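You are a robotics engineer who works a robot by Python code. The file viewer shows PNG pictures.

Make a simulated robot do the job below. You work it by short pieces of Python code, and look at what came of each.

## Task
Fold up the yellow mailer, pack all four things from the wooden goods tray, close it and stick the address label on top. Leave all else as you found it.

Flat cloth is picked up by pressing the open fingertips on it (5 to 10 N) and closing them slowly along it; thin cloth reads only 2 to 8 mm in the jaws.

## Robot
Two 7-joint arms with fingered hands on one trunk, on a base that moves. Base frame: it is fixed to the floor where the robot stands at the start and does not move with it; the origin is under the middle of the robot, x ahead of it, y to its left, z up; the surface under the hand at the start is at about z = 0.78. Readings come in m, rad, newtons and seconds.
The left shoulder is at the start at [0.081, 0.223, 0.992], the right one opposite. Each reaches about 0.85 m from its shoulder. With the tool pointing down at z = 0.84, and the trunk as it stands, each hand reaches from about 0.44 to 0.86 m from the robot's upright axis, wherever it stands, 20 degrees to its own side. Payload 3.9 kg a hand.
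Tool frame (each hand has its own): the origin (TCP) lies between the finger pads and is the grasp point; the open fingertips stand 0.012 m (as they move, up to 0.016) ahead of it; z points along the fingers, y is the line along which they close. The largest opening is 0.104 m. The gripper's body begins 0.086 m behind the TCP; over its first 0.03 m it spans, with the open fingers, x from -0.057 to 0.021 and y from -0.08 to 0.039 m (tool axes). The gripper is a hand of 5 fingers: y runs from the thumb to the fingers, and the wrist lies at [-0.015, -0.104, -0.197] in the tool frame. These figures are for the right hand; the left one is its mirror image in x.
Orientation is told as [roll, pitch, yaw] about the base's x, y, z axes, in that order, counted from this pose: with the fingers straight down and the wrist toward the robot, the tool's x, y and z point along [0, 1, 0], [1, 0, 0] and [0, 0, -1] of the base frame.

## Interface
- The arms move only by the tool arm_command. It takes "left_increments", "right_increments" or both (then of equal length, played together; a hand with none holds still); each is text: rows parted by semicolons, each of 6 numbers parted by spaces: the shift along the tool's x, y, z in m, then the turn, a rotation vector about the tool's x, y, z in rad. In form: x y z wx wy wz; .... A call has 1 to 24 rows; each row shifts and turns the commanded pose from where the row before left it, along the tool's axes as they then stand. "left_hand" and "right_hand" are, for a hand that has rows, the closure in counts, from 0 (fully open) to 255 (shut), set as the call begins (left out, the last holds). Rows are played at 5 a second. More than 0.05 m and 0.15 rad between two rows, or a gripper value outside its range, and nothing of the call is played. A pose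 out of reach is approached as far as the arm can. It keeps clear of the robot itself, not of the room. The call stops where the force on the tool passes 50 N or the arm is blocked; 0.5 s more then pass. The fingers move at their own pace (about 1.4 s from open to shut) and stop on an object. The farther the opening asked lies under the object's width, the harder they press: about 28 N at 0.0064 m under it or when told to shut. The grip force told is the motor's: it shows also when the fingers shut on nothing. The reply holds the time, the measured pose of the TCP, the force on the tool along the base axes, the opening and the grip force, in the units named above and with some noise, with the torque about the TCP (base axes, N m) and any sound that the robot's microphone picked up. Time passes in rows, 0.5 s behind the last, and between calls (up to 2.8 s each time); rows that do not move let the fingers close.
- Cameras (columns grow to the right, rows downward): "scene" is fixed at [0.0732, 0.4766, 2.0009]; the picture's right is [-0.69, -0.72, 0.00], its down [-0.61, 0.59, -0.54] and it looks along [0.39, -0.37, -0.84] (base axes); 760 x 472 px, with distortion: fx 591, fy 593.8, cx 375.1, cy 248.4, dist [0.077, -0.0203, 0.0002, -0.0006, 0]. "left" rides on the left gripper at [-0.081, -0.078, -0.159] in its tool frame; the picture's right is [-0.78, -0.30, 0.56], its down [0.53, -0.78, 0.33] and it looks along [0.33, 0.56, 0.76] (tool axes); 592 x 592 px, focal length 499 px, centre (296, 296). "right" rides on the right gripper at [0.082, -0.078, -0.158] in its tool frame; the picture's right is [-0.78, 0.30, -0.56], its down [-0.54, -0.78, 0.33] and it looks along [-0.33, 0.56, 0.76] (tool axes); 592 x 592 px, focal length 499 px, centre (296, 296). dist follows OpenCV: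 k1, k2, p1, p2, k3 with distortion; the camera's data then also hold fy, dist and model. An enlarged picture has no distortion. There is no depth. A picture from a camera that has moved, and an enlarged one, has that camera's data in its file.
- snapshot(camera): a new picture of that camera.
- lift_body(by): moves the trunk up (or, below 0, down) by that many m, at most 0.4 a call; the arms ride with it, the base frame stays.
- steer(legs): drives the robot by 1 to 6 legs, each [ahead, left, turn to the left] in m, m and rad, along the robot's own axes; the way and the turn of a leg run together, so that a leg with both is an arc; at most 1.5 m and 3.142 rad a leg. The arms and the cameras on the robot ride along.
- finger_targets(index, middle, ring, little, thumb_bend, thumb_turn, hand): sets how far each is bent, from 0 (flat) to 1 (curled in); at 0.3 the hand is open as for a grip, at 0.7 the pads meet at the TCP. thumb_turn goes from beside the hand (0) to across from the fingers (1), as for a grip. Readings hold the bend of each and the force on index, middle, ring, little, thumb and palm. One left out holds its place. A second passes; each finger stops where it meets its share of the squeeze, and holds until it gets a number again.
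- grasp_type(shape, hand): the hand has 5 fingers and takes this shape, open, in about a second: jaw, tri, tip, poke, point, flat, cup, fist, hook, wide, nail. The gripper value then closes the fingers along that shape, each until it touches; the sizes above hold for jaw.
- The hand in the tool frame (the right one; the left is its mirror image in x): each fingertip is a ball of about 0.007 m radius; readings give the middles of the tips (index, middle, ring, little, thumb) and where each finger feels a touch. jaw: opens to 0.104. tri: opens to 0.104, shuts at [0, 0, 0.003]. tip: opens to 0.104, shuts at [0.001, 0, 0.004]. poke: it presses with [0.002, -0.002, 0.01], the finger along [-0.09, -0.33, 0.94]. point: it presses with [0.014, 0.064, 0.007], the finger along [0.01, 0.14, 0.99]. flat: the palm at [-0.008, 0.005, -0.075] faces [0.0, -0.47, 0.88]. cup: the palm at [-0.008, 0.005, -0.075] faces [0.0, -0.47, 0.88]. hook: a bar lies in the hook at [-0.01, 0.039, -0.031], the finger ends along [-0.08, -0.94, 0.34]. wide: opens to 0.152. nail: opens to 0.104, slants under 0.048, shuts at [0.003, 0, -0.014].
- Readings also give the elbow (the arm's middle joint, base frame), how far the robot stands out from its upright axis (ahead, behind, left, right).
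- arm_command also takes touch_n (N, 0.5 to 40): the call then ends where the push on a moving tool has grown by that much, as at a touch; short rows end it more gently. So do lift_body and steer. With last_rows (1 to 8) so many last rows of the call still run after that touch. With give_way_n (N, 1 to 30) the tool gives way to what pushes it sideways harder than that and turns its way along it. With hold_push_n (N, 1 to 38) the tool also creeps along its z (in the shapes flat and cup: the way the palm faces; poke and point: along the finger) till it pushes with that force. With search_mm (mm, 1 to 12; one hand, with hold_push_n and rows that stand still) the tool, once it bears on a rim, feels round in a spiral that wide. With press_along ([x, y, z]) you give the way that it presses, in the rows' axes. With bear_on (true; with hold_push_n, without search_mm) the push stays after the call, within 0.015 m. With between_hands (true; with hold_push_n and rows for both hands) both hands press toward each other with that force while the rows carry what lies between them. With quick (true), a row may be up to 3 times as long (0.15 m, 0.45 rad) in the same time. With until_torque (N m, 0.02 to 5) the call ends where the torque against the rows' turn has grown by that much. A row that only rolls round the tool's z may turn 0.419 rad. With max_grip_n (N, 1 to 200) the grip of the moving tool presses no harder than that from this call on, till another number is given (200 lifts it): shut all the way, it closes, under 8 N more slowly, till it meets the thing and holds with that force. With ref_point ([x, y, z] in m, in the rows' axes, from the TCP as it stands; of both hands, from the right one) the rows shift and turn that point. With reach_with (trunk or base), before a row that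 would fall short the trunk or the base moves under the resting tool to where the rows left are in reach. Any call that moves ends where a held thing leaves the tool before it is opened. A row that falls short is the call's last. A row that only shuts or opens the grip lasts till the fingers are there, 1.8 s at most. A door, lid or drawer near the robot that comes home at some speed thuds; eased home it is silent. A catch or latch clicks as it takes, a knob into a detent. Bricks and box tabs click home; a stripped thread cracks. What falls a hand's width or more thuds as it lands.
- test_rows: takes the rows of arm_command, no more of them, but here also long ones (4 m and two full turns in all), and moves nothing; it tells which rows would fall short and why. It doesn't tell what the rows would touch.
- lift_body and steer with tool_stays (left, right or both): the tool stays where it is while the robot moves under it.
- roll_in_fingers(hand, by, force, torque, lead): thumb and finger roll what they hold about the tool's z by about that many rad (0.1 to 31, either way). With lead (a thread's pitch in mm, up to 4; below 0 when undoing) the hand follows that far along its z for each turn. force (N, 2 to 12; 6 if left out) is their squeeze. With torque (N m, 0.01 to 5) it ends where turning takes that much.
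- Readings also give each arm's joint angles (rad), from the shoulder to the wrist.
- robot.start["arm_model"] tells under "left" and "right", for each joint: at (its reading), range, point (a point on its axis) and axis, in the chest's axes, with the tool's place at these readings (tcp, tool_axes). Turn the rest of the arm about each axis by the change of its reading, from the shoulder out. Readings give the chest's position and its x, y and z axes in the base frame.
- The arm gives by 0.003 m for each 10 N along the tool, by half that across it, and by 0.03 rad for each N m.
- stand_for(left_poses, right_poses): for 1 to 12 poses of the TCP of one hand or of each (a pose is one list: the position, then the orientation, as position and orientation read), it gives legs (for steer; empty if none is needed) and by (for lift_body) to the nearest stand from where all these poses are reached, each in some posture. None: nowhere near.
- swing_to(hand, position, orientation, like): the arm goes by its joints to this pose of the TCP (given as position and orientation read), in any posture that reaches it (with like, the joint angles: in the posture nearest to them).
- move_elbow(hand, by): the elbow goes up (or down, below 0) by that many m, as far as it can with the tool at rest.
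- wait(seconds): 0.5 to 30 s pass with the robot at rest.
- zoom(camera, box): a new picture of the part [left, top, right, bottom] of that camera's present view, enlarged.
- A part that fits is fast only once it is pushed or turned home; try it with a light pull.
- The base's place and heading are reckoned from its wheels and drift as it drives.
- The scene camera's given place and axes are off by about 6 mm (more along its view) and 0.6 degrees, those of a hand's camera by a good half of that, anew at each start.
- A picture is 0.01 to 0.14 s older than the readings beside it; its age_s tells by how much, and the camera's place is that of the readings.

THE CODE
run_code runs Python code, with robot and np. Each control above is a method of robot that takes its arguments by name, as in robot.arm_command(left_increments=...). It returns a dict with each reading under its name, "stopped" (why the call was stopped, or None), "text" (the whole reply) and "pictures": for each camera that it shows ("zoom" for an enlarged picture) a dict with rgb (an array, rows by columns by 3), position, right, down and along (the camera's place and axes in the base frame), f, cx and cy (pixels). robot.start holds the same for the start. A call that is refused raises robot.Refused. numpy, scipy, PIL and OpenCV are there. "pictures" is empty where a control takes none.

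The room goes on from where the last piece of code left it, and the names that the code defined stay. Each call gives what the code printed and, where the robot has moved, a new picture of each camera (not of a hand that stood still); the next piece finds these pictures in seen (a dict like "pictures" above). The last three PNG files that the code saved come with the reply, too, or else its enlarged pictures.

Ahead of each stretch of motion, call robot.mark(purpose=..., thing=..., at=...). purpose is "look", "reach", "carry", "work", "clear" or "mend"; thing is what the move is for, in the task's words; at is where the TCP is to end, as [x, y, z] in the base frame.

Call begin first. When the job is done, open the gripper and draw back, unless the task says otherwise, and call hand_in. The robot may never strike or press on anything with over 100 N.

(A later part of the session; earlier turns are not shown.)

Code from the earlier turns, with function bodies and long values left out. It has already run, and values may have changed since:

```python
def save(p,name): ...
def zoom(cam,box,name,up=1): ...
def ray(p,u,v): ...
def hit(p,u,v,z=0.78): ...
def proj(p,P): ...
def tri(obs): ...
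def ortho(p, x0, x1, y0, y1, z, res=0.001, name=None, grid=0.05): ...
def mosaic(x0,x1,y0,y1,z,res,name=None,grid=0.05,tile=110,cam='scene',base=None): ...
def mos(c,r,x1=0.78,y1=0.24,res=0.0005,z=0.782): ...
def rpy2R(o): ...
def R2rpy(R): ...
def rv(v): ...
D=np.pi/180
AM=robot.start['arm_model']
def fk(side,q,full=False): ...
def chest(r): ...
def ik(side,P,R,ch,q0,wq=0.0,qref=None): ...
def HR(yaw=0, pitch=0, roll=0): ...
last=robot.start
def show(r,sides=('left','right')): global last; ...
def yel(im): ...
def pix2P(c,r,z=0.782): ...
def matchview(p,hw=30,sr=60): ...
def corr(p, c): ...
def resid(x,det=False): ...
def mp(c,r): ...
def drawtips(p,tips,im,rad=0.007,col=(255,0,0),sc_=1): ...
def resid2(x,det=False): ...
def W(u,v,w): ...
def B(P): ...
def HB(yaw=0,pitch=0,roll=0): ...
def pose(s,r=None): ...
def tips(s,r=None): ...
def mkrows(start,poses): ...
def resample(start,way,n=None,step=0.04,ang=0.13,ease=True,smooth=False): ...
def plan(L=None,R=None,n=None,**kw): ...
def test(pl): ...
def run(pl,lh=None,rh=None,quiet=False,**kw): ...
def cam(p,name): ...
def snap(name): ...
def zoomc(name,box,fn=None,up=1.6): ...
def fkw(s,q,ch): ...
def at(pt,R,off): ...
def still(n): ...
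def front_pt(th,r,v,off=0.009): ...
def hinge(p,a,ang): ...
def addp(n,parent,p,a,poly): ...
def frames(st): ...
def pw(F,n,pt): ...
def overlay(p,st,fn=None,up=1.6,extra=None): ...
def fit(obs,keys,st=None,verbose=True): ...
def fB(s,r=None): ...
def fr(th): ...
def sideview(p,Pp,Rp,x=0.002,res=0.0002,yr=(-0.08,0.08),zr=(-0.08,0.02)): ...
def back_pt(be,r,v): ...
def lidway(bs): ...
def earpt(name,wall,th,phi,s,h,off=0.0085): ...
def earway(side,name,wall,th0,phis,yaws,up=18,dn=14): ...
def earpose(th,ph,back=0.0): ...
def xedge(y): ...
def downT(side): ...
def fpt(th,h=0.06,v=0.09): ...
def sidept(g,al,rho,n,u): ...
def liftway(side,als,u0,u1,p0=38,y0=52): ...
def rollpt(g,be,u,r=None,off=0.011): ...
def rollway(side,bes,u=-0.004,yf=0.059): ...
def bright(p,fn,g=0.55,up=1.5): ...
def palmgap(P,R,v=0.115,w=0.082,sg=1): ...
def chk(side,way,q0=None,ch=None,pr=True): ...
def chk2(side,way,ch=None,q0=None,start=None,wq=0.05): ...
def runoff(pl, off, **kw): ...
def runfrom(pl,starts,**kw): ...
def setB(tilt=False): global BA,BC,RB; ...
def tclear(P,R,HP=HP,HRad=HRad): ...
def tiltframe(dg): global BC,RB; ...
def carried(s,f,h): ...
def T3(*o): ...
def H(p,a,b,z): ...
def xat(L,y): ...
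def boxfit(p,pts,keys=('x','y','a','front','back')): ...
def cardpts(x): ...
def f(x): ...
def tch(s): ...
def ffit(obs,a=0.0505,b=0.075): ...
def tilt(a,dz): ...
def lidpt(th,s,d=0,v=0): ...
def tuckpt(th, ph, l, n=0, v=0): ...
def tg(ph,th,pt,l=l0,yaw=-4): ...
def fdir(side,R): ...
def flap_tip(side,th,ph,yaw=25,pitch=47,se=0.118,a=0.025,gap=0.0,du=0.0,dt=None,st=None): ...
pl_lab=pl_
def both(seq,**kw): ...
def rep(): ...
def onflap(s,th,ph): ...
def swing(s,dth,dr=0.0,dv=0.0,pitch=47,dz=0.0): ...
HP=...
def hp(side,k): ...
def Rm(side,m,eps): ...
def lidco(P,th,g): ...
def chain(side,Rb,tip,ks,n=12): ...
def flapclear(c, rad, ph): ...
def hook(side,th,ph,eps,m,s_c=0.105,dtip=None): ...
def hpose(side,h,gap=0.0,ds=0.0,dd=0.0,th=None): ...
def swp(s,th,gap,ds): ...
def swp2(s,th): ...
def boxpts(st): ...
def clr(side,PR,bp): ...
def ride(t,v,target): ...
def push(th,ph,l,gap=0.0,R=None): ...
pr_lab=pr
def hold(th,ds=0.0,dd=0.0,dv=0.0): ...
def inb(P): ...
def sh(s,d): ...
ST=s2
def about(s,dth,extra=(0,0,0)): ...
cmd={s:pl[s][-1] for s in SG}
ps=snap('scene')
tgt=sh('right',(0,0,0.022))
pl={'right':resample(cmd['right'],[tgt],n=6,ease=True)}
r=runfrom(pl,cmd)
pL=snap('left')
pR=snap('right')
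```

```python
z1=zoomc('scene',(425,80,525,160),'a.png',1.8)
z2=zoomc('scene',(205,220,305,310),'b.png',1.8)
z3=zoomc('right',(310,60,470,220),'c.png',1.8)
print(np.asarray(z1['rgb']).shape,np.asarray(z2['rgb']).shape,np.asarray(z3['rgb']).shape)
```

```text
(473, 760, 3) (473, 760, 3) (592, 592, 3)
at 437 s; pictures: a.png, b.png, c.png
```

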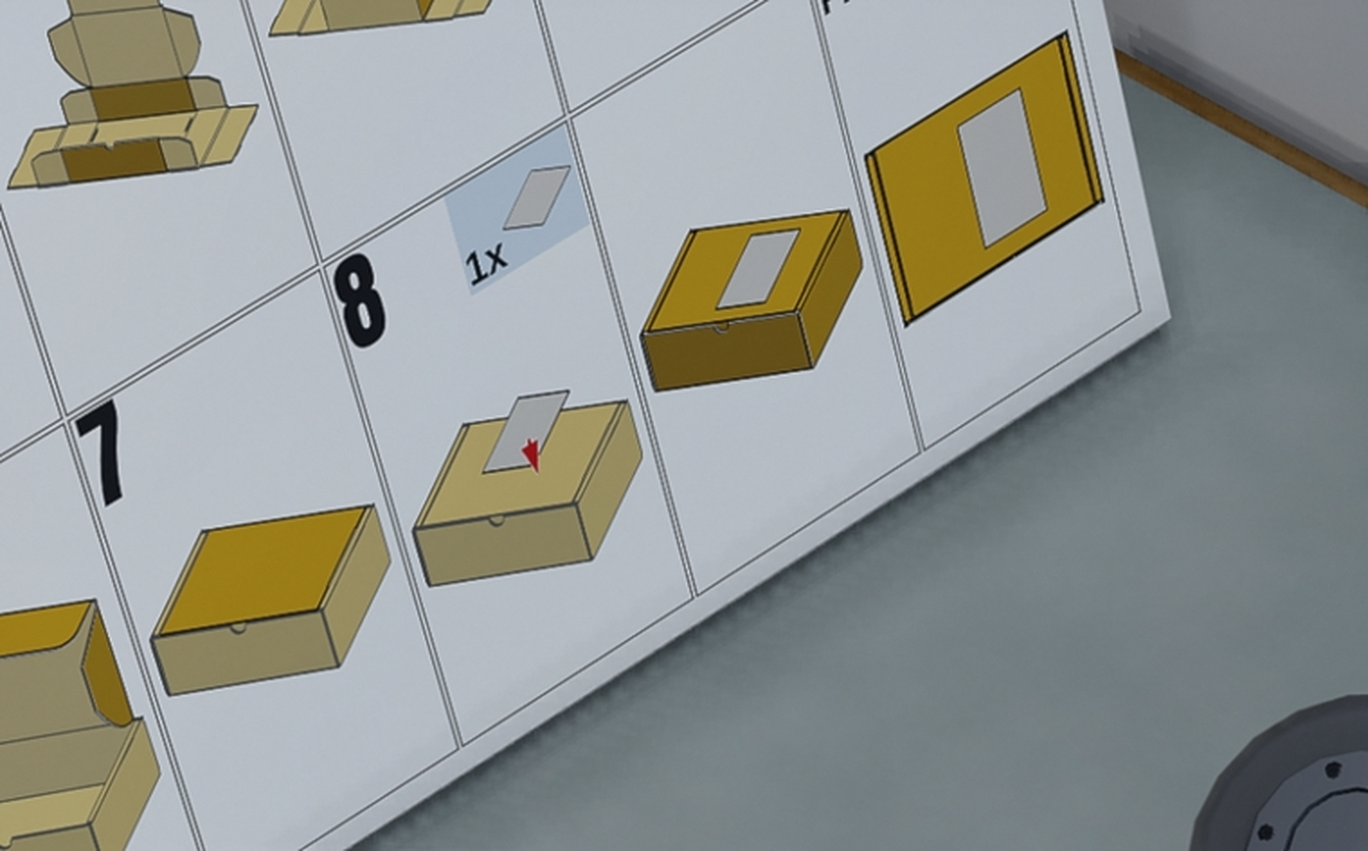

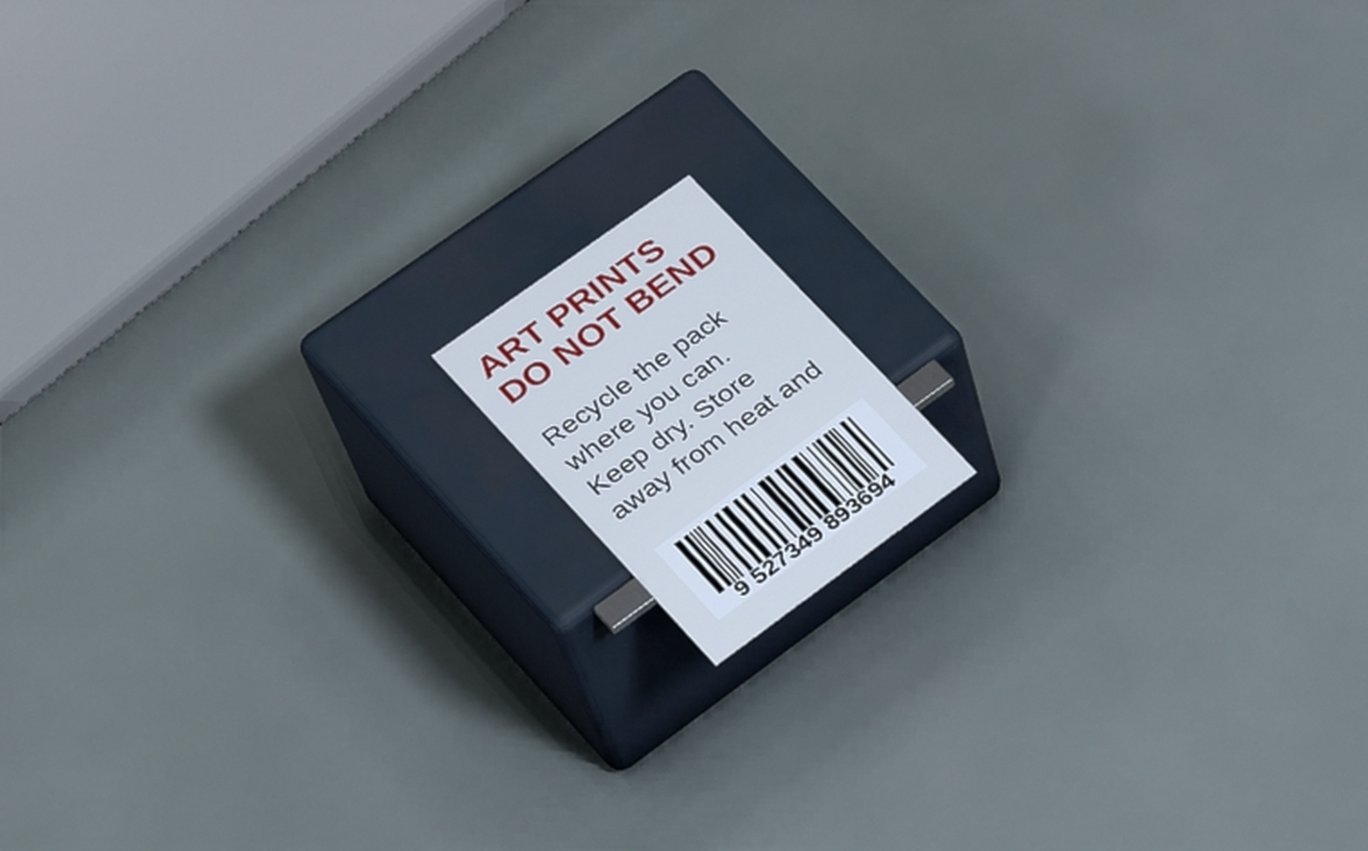

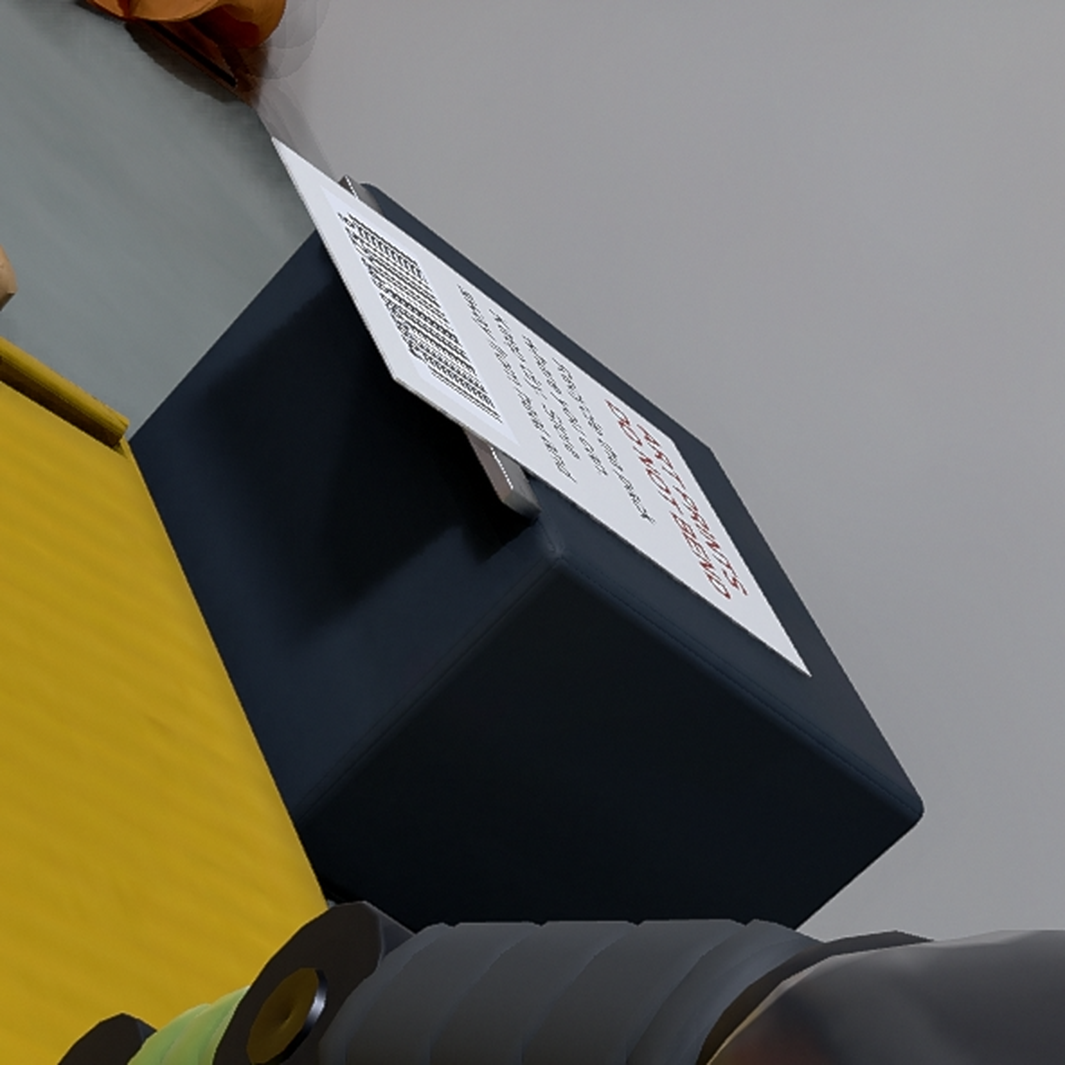

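```python
import cv2
src=np.float32([(866,156),(1066,33),(1103,200),(906,326)])
dst=np.float32([(0.080,0.122),(0.080,-0.122),(-0.082,-0.122),(-0.082,0.122)])
Hm=cv2.getPerspectiveTransform(src,dst)
lab=cv2.perspectiveTransform(np.float32([[(958,127),(1021,89),(1046,209),(986,248)]]),Hm)[0]
print('card label corners (u,v)',lab,'centre',lab.mean(0))
def o(p,u,v): return (p,u/1.8,v/1.8)
C={'NL':[o(z2,717,665),o(z3,273,138),o(pl_lab,471,838),o(pr_lab,560,172)],
   'NR':[o(z2,977,472),o(z3,393,377),o(pl_lab,659,704),o(pr_lab,588,238)],
   'FR':[o(z2,689,175),o(z3,811,674),o(pl_lab,612,624),o(pr_lab,706,311)]}
for k,ob in C.items():
    P,e=tri(ob); print(k,P.round(4),np.round(np.array(e)*1000,1))
    P,e=tri(ob[:2]); print('   two',P.round(4),np.round(np.array(e)*1000,1))
    P,e=tri(ob[1:]); print('   hands',P.round(4),np.round(np.array(e)*1000,1))
for z in (0.860,0.865,0.87):
    print(z,[H(z2,*q,z).round(4) for q in [(717,665),(977,472),(689,175),(432,355)]])
    print('  r',[H(z3,*q,z).round(4) for q in [(273,138),(393,377),(811,674)]])
print('bar',tri([o(z2,954,382),o(z3,503,500)]),tri([o(z2,613,630),o(z3,345,178)]))
print('disp top NR',tri([o(z2,958,335),o(z3,555,558)]),'FR',tri([o(z2,694,70),o(z3,922,812)]))
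```

```text
card label corners (u,v) [[ 0.057   0.018 ]
 [ 0.0562 -0.0591]
 [-0.0586 -0.0569]
 [-0.0593  0.0178]] centre [-0.0012 -0.02  ]
NL [0.7078 0.2311 0.8532] [1.7 1.2 1.7 1.5]
   two [0.7082 0.2304 0.8528] [1.3 1.3]
   hands [0.7079 0.232  0.8527] [0.8 1.8 1.1]
NR [0.7047 0.1549 0.8533] [1.7 1.5 1.2 1.1]
   two [0.7049 0.1546 0.853 ] [1.6 1.6]
   hands [0.7041 0.1551 0.8531] [1.  1.6 0.6]
FR [0.8176 0.1515 0.855 ] [2.6 1.7 1.8 2.9]
   two [0.8191 0.1508 0.8542] [1.7 1.7]
   hands [0.8161 0.1515 0.8548] [1.7 2.4 1.8]
0.86 [array([0.7055, 0.2312, 0.86  ]), array([0.7026, 0.1556, 0.86  ]), array([0.817 , 0.1513, 0.86  ]), array([0.82  , 0.2269, 0.86  ])]
  r [array([0.6855, 0.1987, 0.86  ]), array([0.6824, 0.1278, 0.86  ]), array([0.7931, 0.1278, 0.86  ])]
0.865 [array([0.7027, 0.2323, 0.865 ]), array([0.6999, 0.157 , 0.865 ]), array([0.8138, 0.1527, 0.865 ]), array([0.8167, 0.2279, 0.865 ])]
  r [array([0.6717, 0.1781, 0.865 ]), array([0.6687, 0.1102, 0.865 ]), array([0.7748, 0.1102, 0.865 ])]
0.87 [array([0.6999, 0.2334, 0.87  ]), array([0.6971, 0.1584, 0.87  ]), array([0.8105, 0.1541, 0.87  ]), array([0.8134, 0.229 , 0.87  ])]
  r [array([0.6579, 0.1576, 0.87  ]), array([0.6551, 0.0927, 0.87  ]), array([0.7565, 0.0927, 0.87  ])]
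bar (array([0.7293, 0.1419, 0.8508]), [0.0016426060793988631, 0.001642606079398963]) (array([0.7331, 0.2416, 0.852 ]), [0.0012519599362769333, 0.0012519599362769327])
disp top NR (array([0.7386, 0.1328, 0.8507]), [0.0018742136556377127, 0.0018742136556377947]) FR (array([0.8445, 0.1298, 0.8515]), [0.0018431024872231886, 0.0018431024872233093])
at 437 s; pictures: none, as the robot has not moved
```

```python
print(np.round(AM['left']['range'],2))
LY=-1.9
def LR(yaw,tau,psi): return rv([0,0,yaw*D])@rv([0,tau*D,0])@HR(psi,90,0)
def wristlow(side,q,ch,r=0.039,h=0.045):
    p,Rt,pts,axs=fk(side,q,True); cp,cR=ch
    c=cR@pts[5]+cp; a=cR@axs[5]; a=a if a[2]<0 else -a
    d=np.array([0,0,-1.])-(-a[2])*a; d/=np.linalg.norm(d)+1e-9
    return c,a,c+h*a+r*d
ch=chest(last)
PG=np.array([0.719,0.193,0.856])
for tau,psi in [(26,0),(30,0),(30,-6),(30,-12),(33,-6)]:
    R=LR(LY,tau,psi)
    way=[(np.array([0.43,0.13,0.90]),HR(-8,48,0)),(np.array([0.62,0.205,0.885]),R),(PG,R)]
    o_=chk2('left',way,wq=0.0)
    c,a,low=wristlow('left',o_[-1][7:],ch)
    print(tau,psi,'err %.4f marg %.2f j%d d %.3f'%tuple(o_[-1][:4]),'elbow',o_[-1][4:7].round(3),'q',o_[-1][7:].round(2),'\n    wrist',c.round(3),'axis',a.round(2),'low',low.round(3),'cam',(PG+R@hp('left','cam')).round(3))
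    for t2 in (22,14):
        R2=LR(ST['a'],t2,psi); P2=W(-0.045,-0.02,0.076+0.10*np.sin((t2+3)*D))
        way2=way+[(PG+[-0.03,0,0.07],LR(LY,20,psi)),(W(-0.045,0.05,0.16),LR(ST['a'],22,psi)),(P2,R2)]
        o2=chk2('left',way2,wq=0.0); c,a,low=wristlow('left',o2[-1][7:],ch)
        print('    place',t2,'err %.4f marg %.2f j%d d %.3f'%tuple(o2[-1][:4]),'q',o2[-1][7:].round(2),'low',low.round(3))
```

```text
[[-1.15  2.97]
 [-0.4   2.57]
 [-2.57  2.57]
 [ 0.03  2.51]
 [-2.86  2.86]
 [-2.01  2.01]
 [-3.    3.  ]]
26 0 err 0.0000 marg 0.48 j6 d 0.579 elbow [0.265 0.344 0.996] q [ 1.53  0.33 -2.02  0.95 -0.69 -0.88  2.52] 
    wrist [0.497 0.215 0.849] axis [ 0.14  0.81 -0.57] low [0.499 0.23  0.791] cam [0.54  0.117 0.855]
    place 22 err 0.0000 marg 0.24 j5 d 0.461 q [ 1.49 -0.02 -1.94  1.64 -0.49 -1.76  1.88] low [ 0.246 -0.067  0.818]
    place 14 err 0.0000 marg 0.20 j5 d 0.484 q [ 1.44 -0.05 -2.02  1.52 -0.63 -1.8   1.95] low [ 0.256 -0.06   0.772]
30 0 err 0.0000 marg 0.56 j6 d 0.573 elbow [0.264 0.35  1.005] q [ 1.56  0.35 -2.01  0.99 -0.61 -0.82  2.44] 
    wrist [0.497 0.215 0.864] axis [ 0.1   0.76 -0.64] low [0.498 0.225 0.805] cam [0.541 0.117 0.867]
    place 22 err 0.0000 marg 0.25 j5 d 0.461 q [ 1.48 -0.01 -1.94  1.64 -0.49 -1.76  1.87] low [ 0.246 -0.067  0.818]
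    place 14 err 0.0000 marg 0.21 j5 d 0.484 q [ 1.43 -0.05 -2.02  1.52 -0.64 -1.8   1.95] low [ 0.256 -0.06   0.772]
30 -6 err 0.0000 marg 0.39 j6 d 0.576 elbow [0.26  0.359 1.002] q [ 1.55  0.38 -1.99  0.97 -0.76 -0.74  2.61] 
    wrist [0.5   0.236 0.863] axis [ 0.17  0.82 -0.54] low [0.503 0.252 0.806] cam [0.534 0.134 0.871]
    place 22 err 0.0000 marg 0.34 j5 d 0.450 q [ 1.47  0.05 -1.92  1.68 -0.56 -1.66  1.92] low [ 0.248 -0.045  0.817]
    place 14 err 0.0000 marg 0.30 j5 d 0.474 q [ 1.42  0.02 -2.    1.57 -0.72 -1.7   1.99] low [ 0.259 -0.038  0.771]
30 -12 err 0.0000 marg 0.17 j6 d 0.582 elbow [0.257 0.365 0.998] q [ 1.53  0.4  -1.96  0.93 -0.96 -0.67  2.83] 
    wrist [0.504 0.256 0.86 ] axis [ 0.23  0.89 -0.4 ] low [0.511 0.281 0.807] cam [0.53  0.152 0.874]
    place 22 err 0.0000 marg 0.45 j5 d 0.442 q [ 1.45  0.12 -1.9   1.72 -0.63 -1.55  1.97] low [ 0.252 -0.023  0.815]
    place 14 err 0.0000 marg 0.41 j5 d 0.466 q [ 1.39  0.09 -1.97  1.61 -0.8  -1.59  2.04] low [ 0.265 -0.017  0.77 ]
33 -6 err 0.0000 marg 0.45 j6 d 0.573 elbow [0.26  0.364 1.008] q [ 1.56  0.4  -1.97  1.   -0.7  -0.69  2.55] 
    wrist [0.5   0.236 0.874] axis [ 0.14  0.79 -0.6 ] low [0.502 0.248 0.816] cam [0.535 0.134 0.881]
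    place 22 err 0.0000 marg 0.35 j5 d 0.450 q [ 1.46  0.06 -1.91  1.68 -0.57 -1.66  1.91] low [ 0.247 -0.045  0.817]
    place 14 err 0.0000 marg 0.31 j5 d 0.474 q [ 1.41  0.03 -1.98  1.57 -0.73 -1.7   1.98] low [ 0.259 -0.038  0.771]
at 437 s; pictures: none, as the robot has not moved
```

```python
PSI=-3; RG=LR(LY,30,PSI)
PRE=np.array([0.667,0.196,0.862])
way=[(np.array([0.42,0.11,0.905]),HR(-8,46,0)),(np.array([0.55,0.188,0.89]),LR(LY,33,PSI)),(PRE,RG)]
pl=plan(L=way,smooth=True,step=0.035)
print(len(pl['left']))
t=test(pl)
```

```text
14
every row is in reach
left fingertips at the last pose, as now bent (base frame): [[0.697, 0.184, 0.917], [0.614, 0.213, 0.885], [0.609, 0.228, 0.884], [0.606, 0.24, 0.886], [0.657, 0.182, 0.903]]
at 437 s; pictures: scene
```

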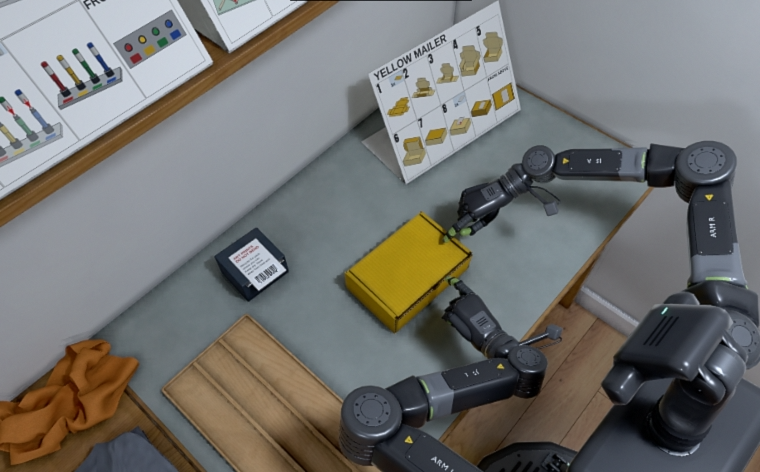

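```python
robot.mark(purpose='reach',thing='address label',at=[float(v) for v in PRE])
r=show(robot.grasp_type(shape='jaw',hand='left'),sides=['left'])
pl=plan(L=way,smooth=True,step=0.035)
r=run(pl,lh=165)
cmd['left']=pl['left'][-1]
print(last['left_fingertips'],tips('left'))
pL=snap('left'); bright(pL,'l.png',0.75,1.8)
pR=snap('right'); bright(pR,'r.png',0.75,1.8)
```

```text
left t=437.8 P [ 0.3659 -0.0295  0.8782] rpy [ -0.1 -35.1 -11. ] F [0.6, -0.3, -0.4] w 0.0974 ff [0.1, 0.0, 0.0, 0.0, 0.0, 0.0]
  >> left joints allow a turn about the tool's z of : [1.571, -3.665]
left t=441.2 P [0.6672 0.1979 0.8612] rpy [ -3.2 -59.9  -1.7] F [-1.3, 0.8, -0.3] w 0.0363 ff [0.0, 0.0, 0.0, 0.0, 0.0, 0.1]
   left B [0.137  0.254  0.0822] err mm [ 0.2  1.9 -0.8] deg 0.1 q [ 1.61  0.53 -2.02  1.34 -0.62 -0.94  2.39] elbow [0.2443, 0.4036, 1.0203]
[[-0.0055, 0.0245, 0.0038], [0.0103, 0.0257, 0.0043], [0.027, 0.0271, 0.0016], [0.0427, 0.0278, -0.0117], [-0.0001, -0.0263, 0.0032]] [[0.6823 0.1917 0.8807]
 [0.6846 0.2074 0.881 ]
 [0.6842 0.2243 0.8831]
 [0.6743 0.241  0.8899]
 [0.6568 0.1979 0.8368]]
at 441 s; pictures: scene, left, l.png, r.png
```

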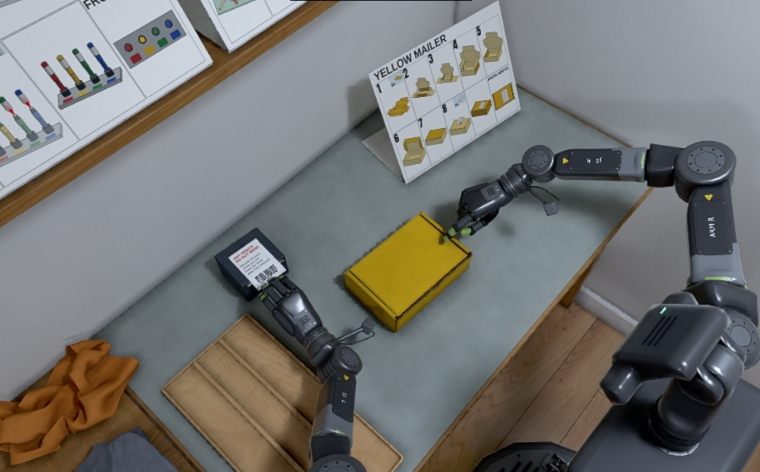

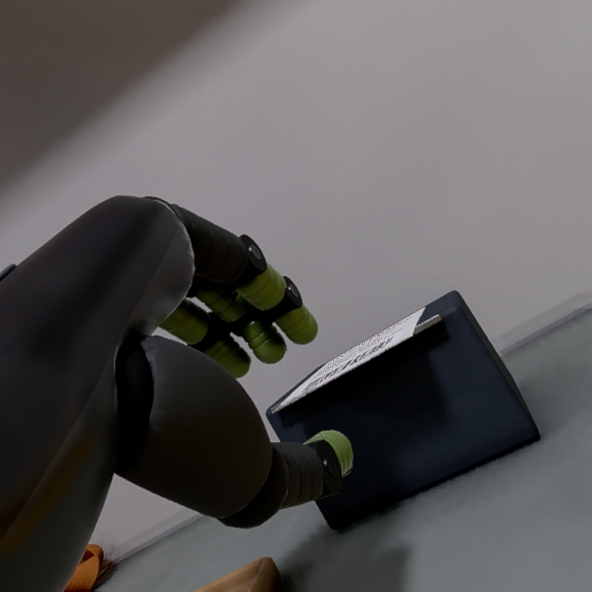

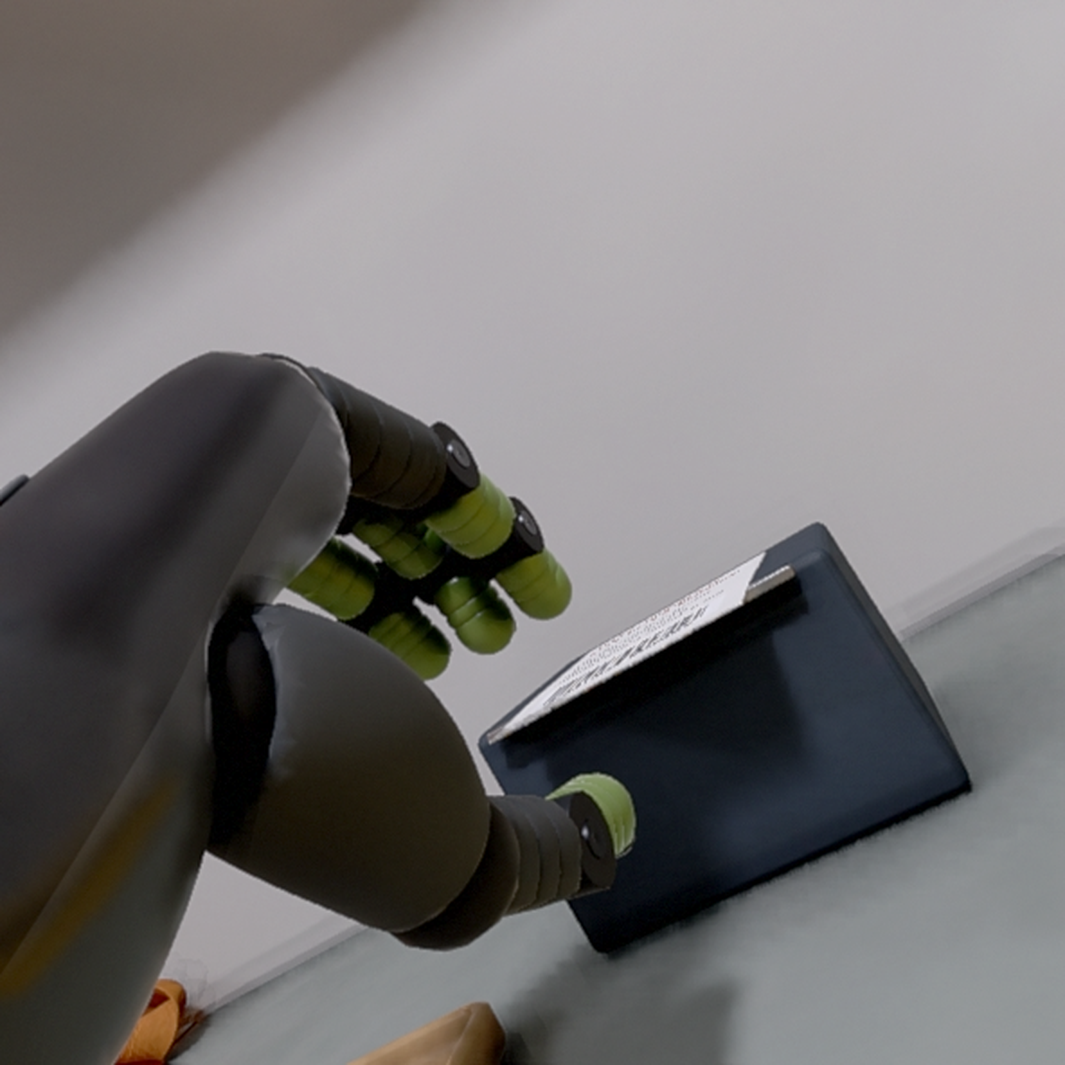

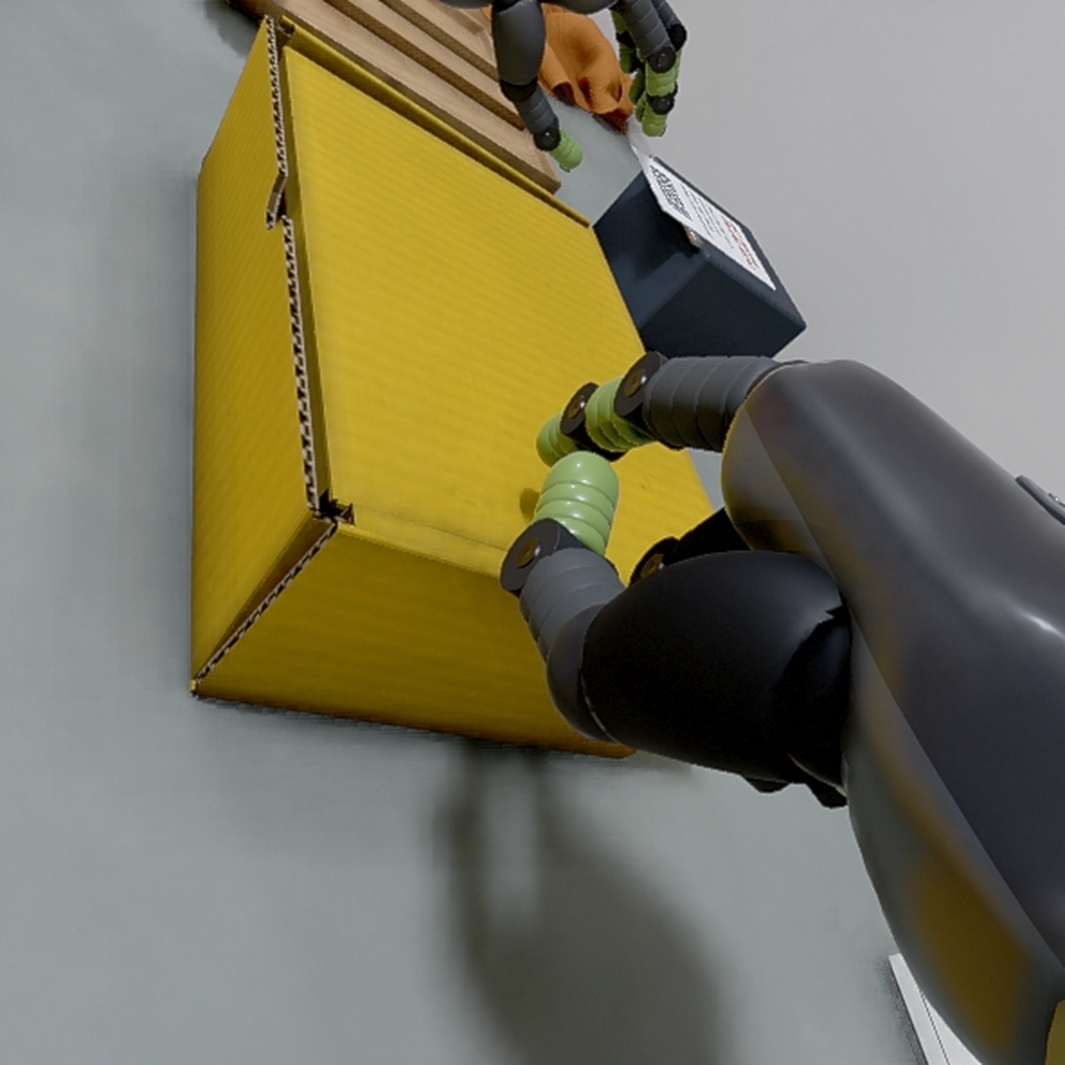

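```python
zl=zoomc('left',(250,260,470,480),'a.png',1.8)
zs=zoomc('scene',(215,225,315,315),'b.png',1.8)
zr=zoomc('right',(290,30,440,180),'c.png',1.8)
for nm,p in (('l',zl),('s',zs),('r',zr)):
    print(nm,[ (np.array(proj(p,t))*1.8).round(0).tolist() for t in tips('left')])
```

```text
l [[[244.0, 362.0]], [[103.0, 443.0]], [[-61.0, 514.0]], [[-293.0, 560.0]], [[387.0, 959.0]]]
s [[[806.0, 530.0]], [[746.0, 565.0]], [[687.0, 608.0]], [[651.0, 668.0]], [[884.0, 707.0]]]
r [[[523.0, 265.0]], [[504.0, 218.0]], [[479.0, 150.0]], [[435.0, 25.0]], [[201.0, 389.0]]]
at 441 s; pictures: a.png, b.png, c.png
```

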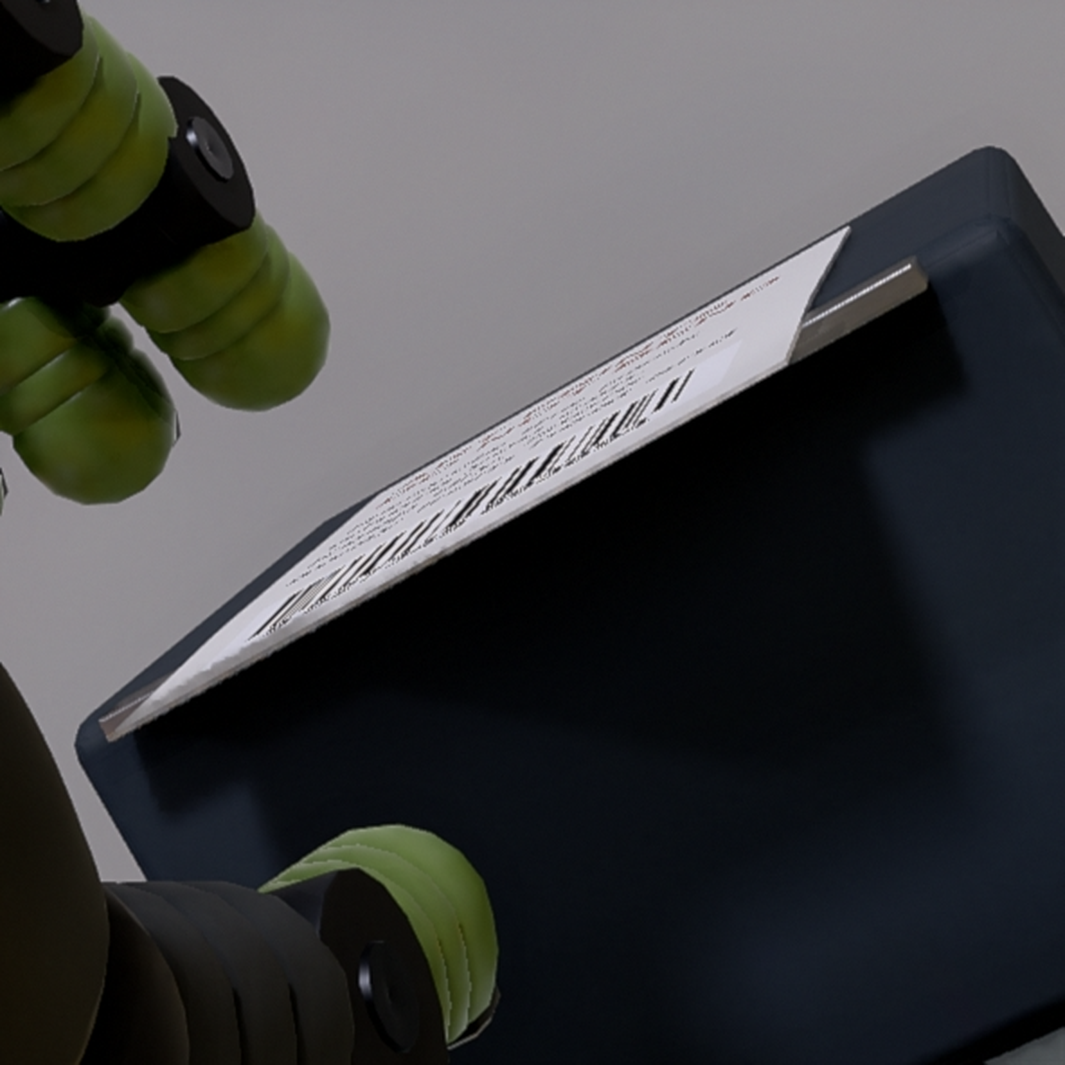

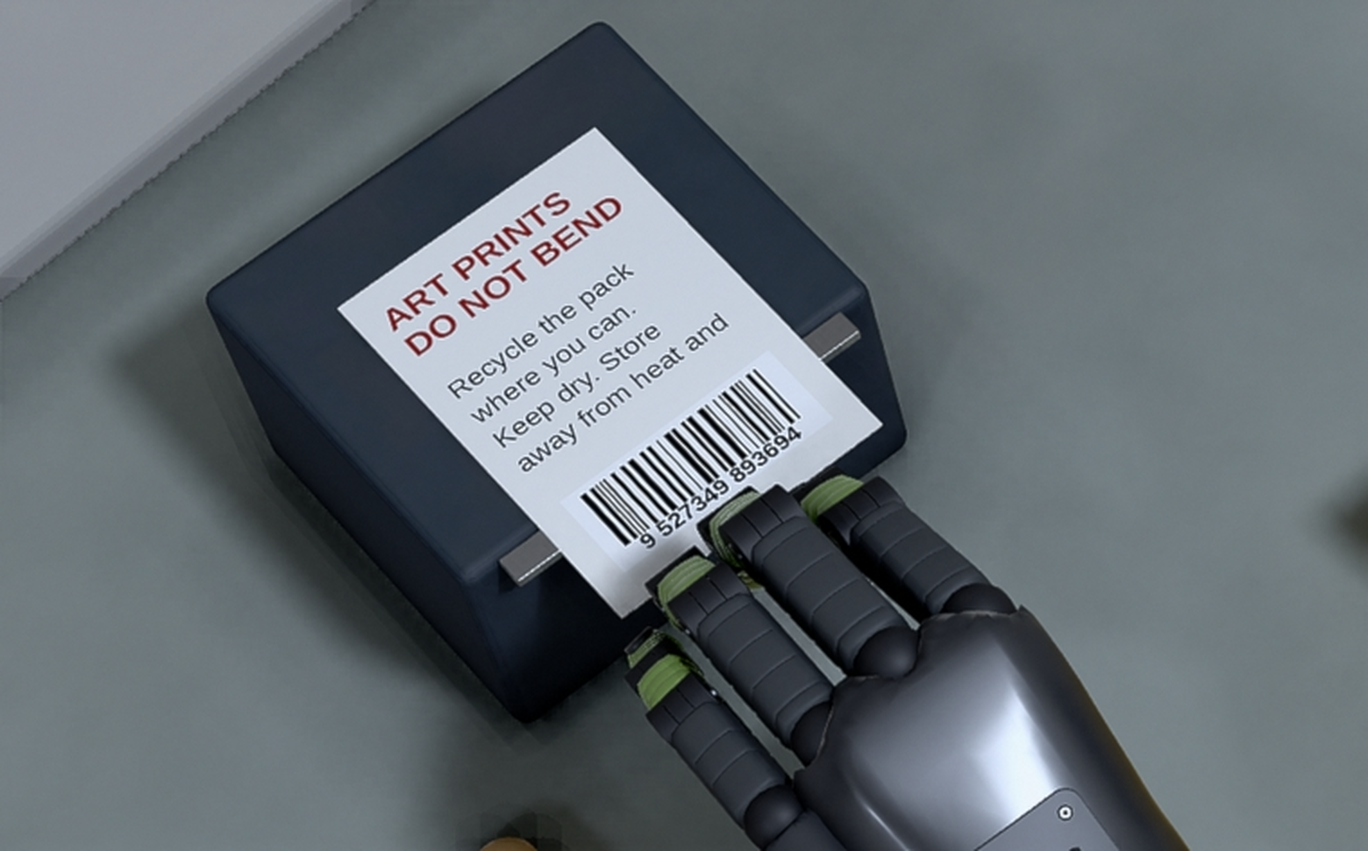

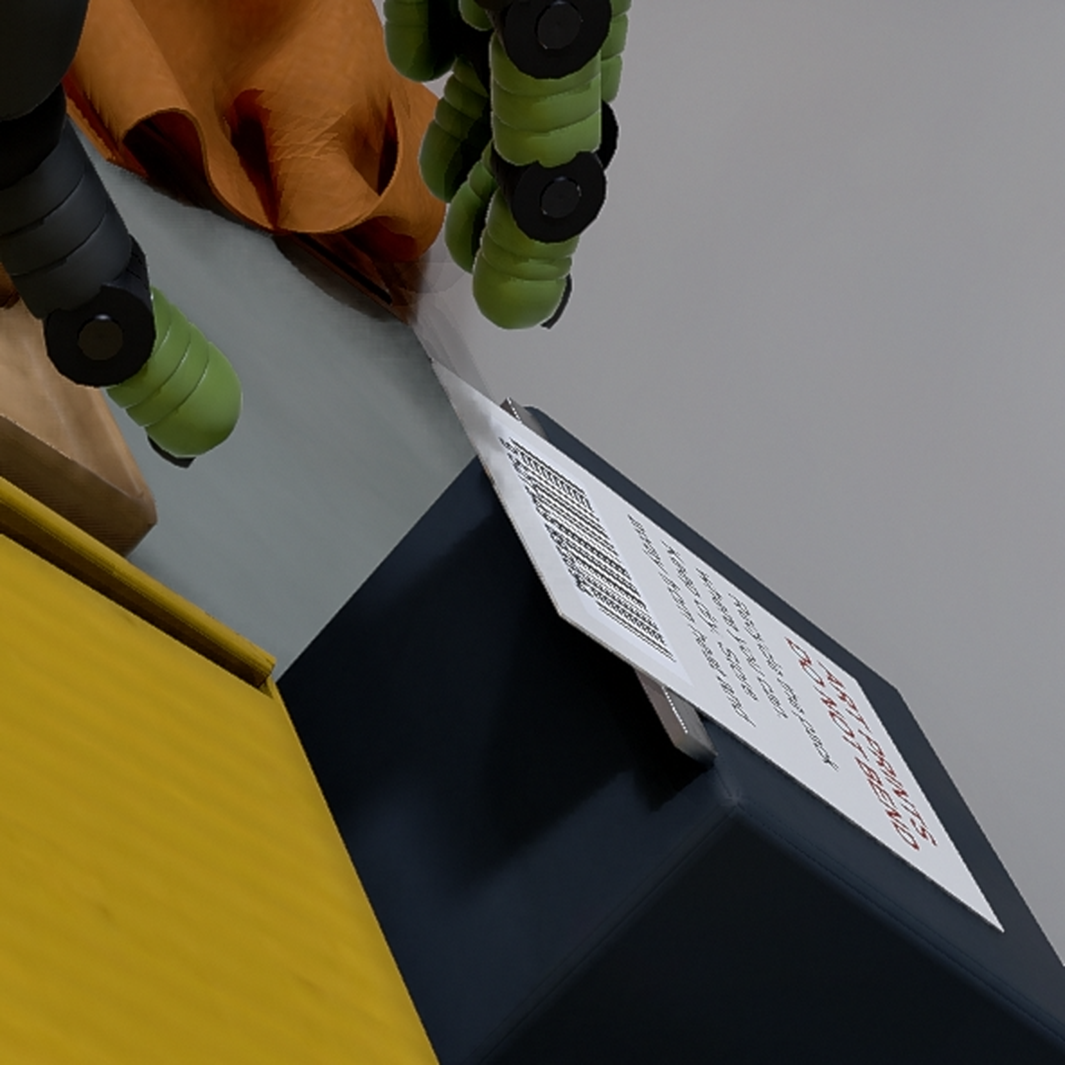

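```python
C={'NL':[o(zl,115,733),o(zs,621,618),o(zr,433,361)],
   'NR':[o(zl,788,361),o(zs,882,425),o(zr,560,612)],
   'FR':[o(zl,849,227),o(zs,595,127),o(zr,1003,931)],
   'barR':[o(zl,913,260),o(zs,860,335),o(zr,690,737)],
   'barL':[o(zl,100,720),o(zs,518,584),o(zr,507,400)]}
for k,ob in C.items():
    P,e=tri(ob); print(k,P.round(4),np.round(np.array(e)*1000,1))
    P,e=tri(ob[:2]); print('   l+s',P.round(4),np.round(np.array(e)*1000,1))
print('index tip',tri([o(zl,252,332),o(zr,518,283)]),tips('left')[0])
print('thumb tip',tri([o(zl,405,920),o(zr,193,408)]),tips('left')[4])
```

```text
NL [0.708  0.2306 0.8546] [1.8 0.7 2.2]
   l+s [0.7079 0.2307 0.8564] [0.1 0.1]
NR [0.7044 0.1549 0.8548] [1.3 1.1 2.2]
   l+s [0.7049 0.1549 0.8561] [0.1 0.1]
FR [0.8183 0.1509 0.8556] [1.3 1.6 2.6]
   l+s [0.819  0.1508 0.857 ] [0.4 0.4]
barR [0.7284 0.142  0.8546] [1.8 0.3 2. ]
   l+s [0.7277 0.1423 0.8564] [0.3 0.3]
barL [0.7322 0.242  0.8543] [2.  0.8 2.5]
   l+s [0.7319 0.2422 0.8563] [0. 0.]
index tip (array([0.6812, 0.1889, 0.8807]), [0.0018175975357793467, 0.0018175975357792651]) [0.6823 0.1917 0.8807]
thumb tip (array([0.6557, 0.1945, 0.8369]), [0.0020812825892352013, 0.0020812825892352225]) [0.6568 0.1979 0.8368]
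at 441 s; pictures: none, as the robot has not moved
```

```python
PG=np.array([0.7192,0.1915,0.857])
robot.mark(purpose='reach',thing='address label',at=[float(v) for v in PG])
pl={'left':resample(cmd['left'],[(PG,RG)],n=6)}
r=runfrom(pl,cmd,touch_n=3.0)
cmd['left']=pl['left'][-1]
print(tips('left'))
zl=zoomc('left',(230,240,450,460),'a.png',1.6)
zr=zoomc('right',(310,50,460,200),'c.png',1.6)
```

```text
>> left joints allow a turn about the tool's z of : [1.047, -2.618]
left t=443.9 P [0.7192 0.194  0.8574] rpy [ -3.2 -59.9  -1.7] F [0.5, -0.5, 0.2] w 0.0363 ff [0.0, 0.0, 0.0, 0.1, 0.1, 0.1]
   left B [0.1891 0.2512 0.0784] err mm [0.  2.5 0.4] deg 0.1 q [ 1.57  0.39 -2.    1.02 -0.67 -0.79  2.5 ]
[[0.7343 0.1878 0.8769]
 [0.7366 0.2035 0.8772]
 [0.7362 0.2204 0.8793]
 [0.7263 0.2371 0.8861]
 [0.7088 0.194  0.833 ]]
at 444 s; pictures: scene, left, a.png, c.png
```

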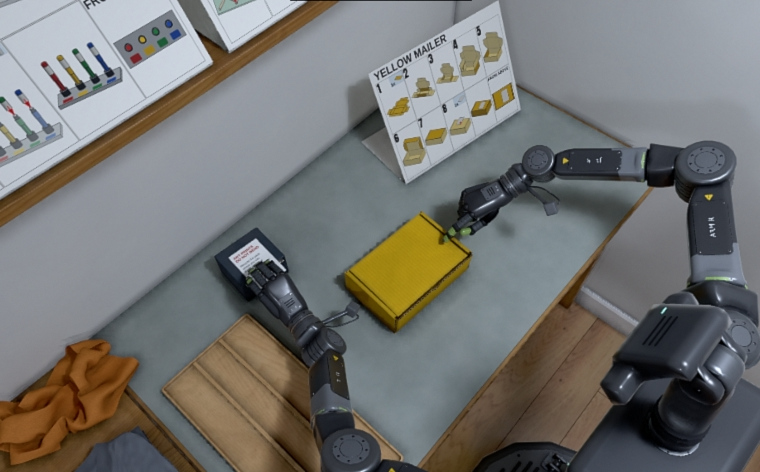

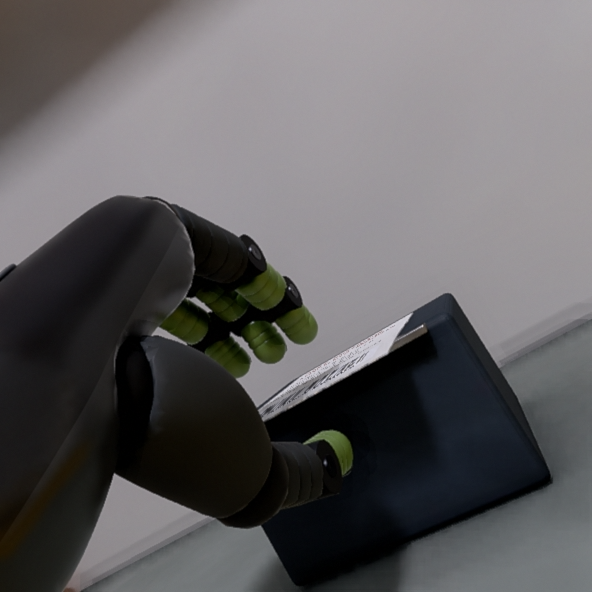

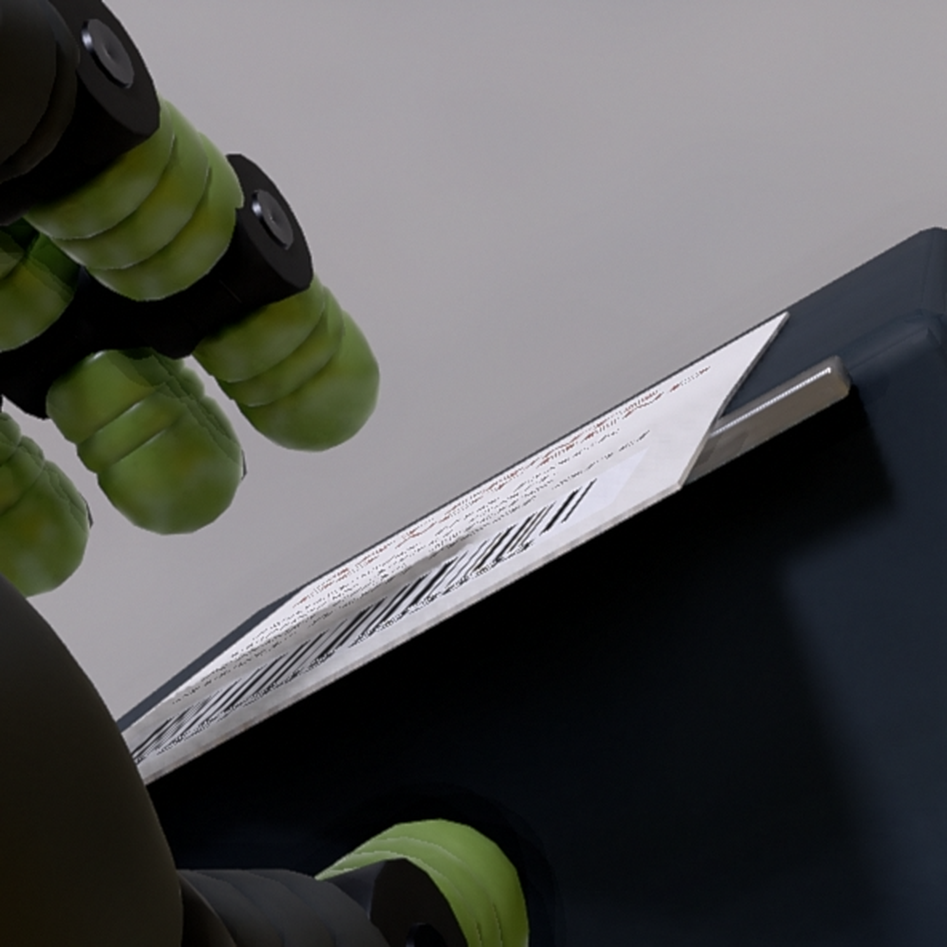

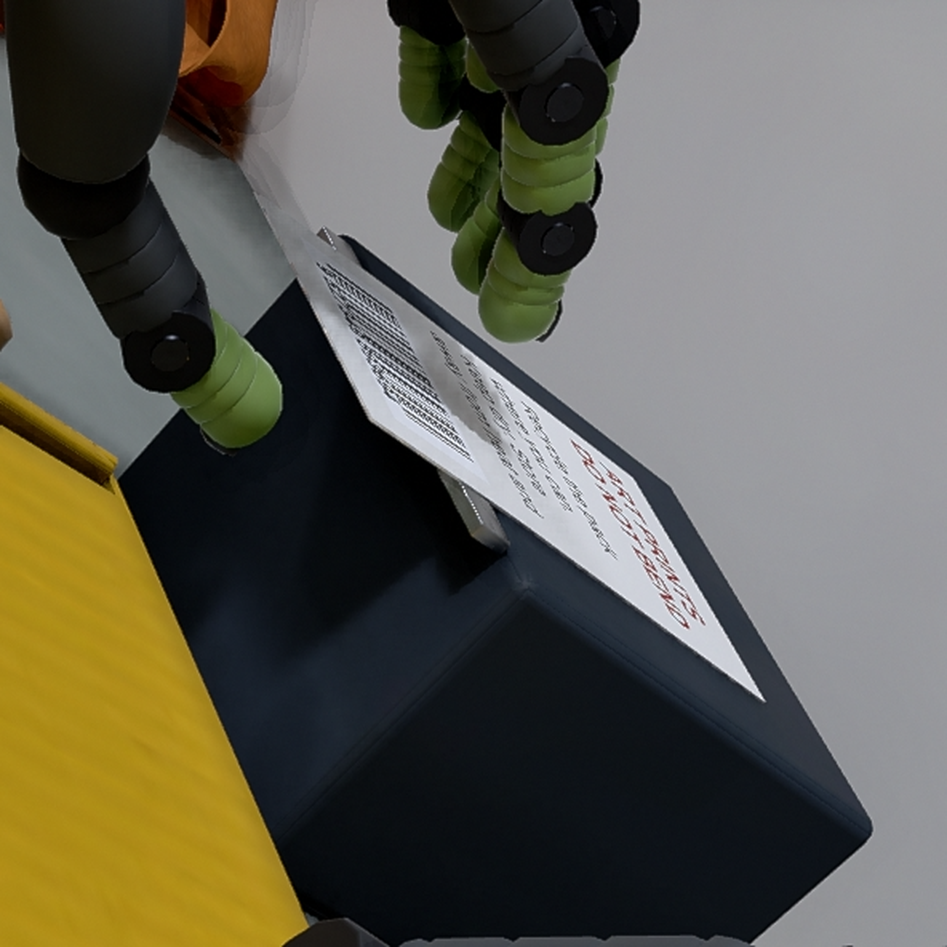

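```python
robot.mark(purpose='reach',thing='address label (pinch its free end)',at=[float(v) for v in PG])
r=show(robot.arm_command(left_increments=still(4),left_hand=255,max_grip_n=9),sides=['left'])
print(last['left_fingertips'],last.get('left_touch'),last['left_gripper_force'],last['left_wrist_torque'])
print(tips('left'))
zl=zoomc('left',(230,240,450,460),'a.png',1.6)
zr=zoomc('right',(310,50,460,200),'c.png',1.6)
```

```text
>> left joints allow a turn about the tool's z of : [1.047, -2.618]
left t=446.1 P [0.7192 0.1943 0.8594] rpy [ -2.9 -60.4  -2. ] F [1.1, -0.8, 4.1] w 0.001 ff [6.1, 0.9, 2.8, 0.0, 6.2, 0.0]
[[-0.0068, 0.0048, 0.0042], [0.011, 0.0064, 0.0039], [0.0268, 0.004, 0.0], [0.0426, 0.0016, -0.012], [0.0, -0.0078, 0.0021]] [[-0.0057, -0.0004, 0.0059], [0.0104, 0.0008, 0.0058], [0.0271, -0.0006, 0.0014], None, [-0.0005, -0.005, -0.0052]] 9.5 [0.06, -0.09, -0.02]
[[0.7247 0.1871 0.8617]
 [0.7266 0.2048 0.8628]
 [0.7233 0.2209 0.8622]
 [0.7129 0.2377 0.8657]
 [0.7172 0.1943 0.8516]]
at 446 s; pictures: scene, left, a.png, c.png
```

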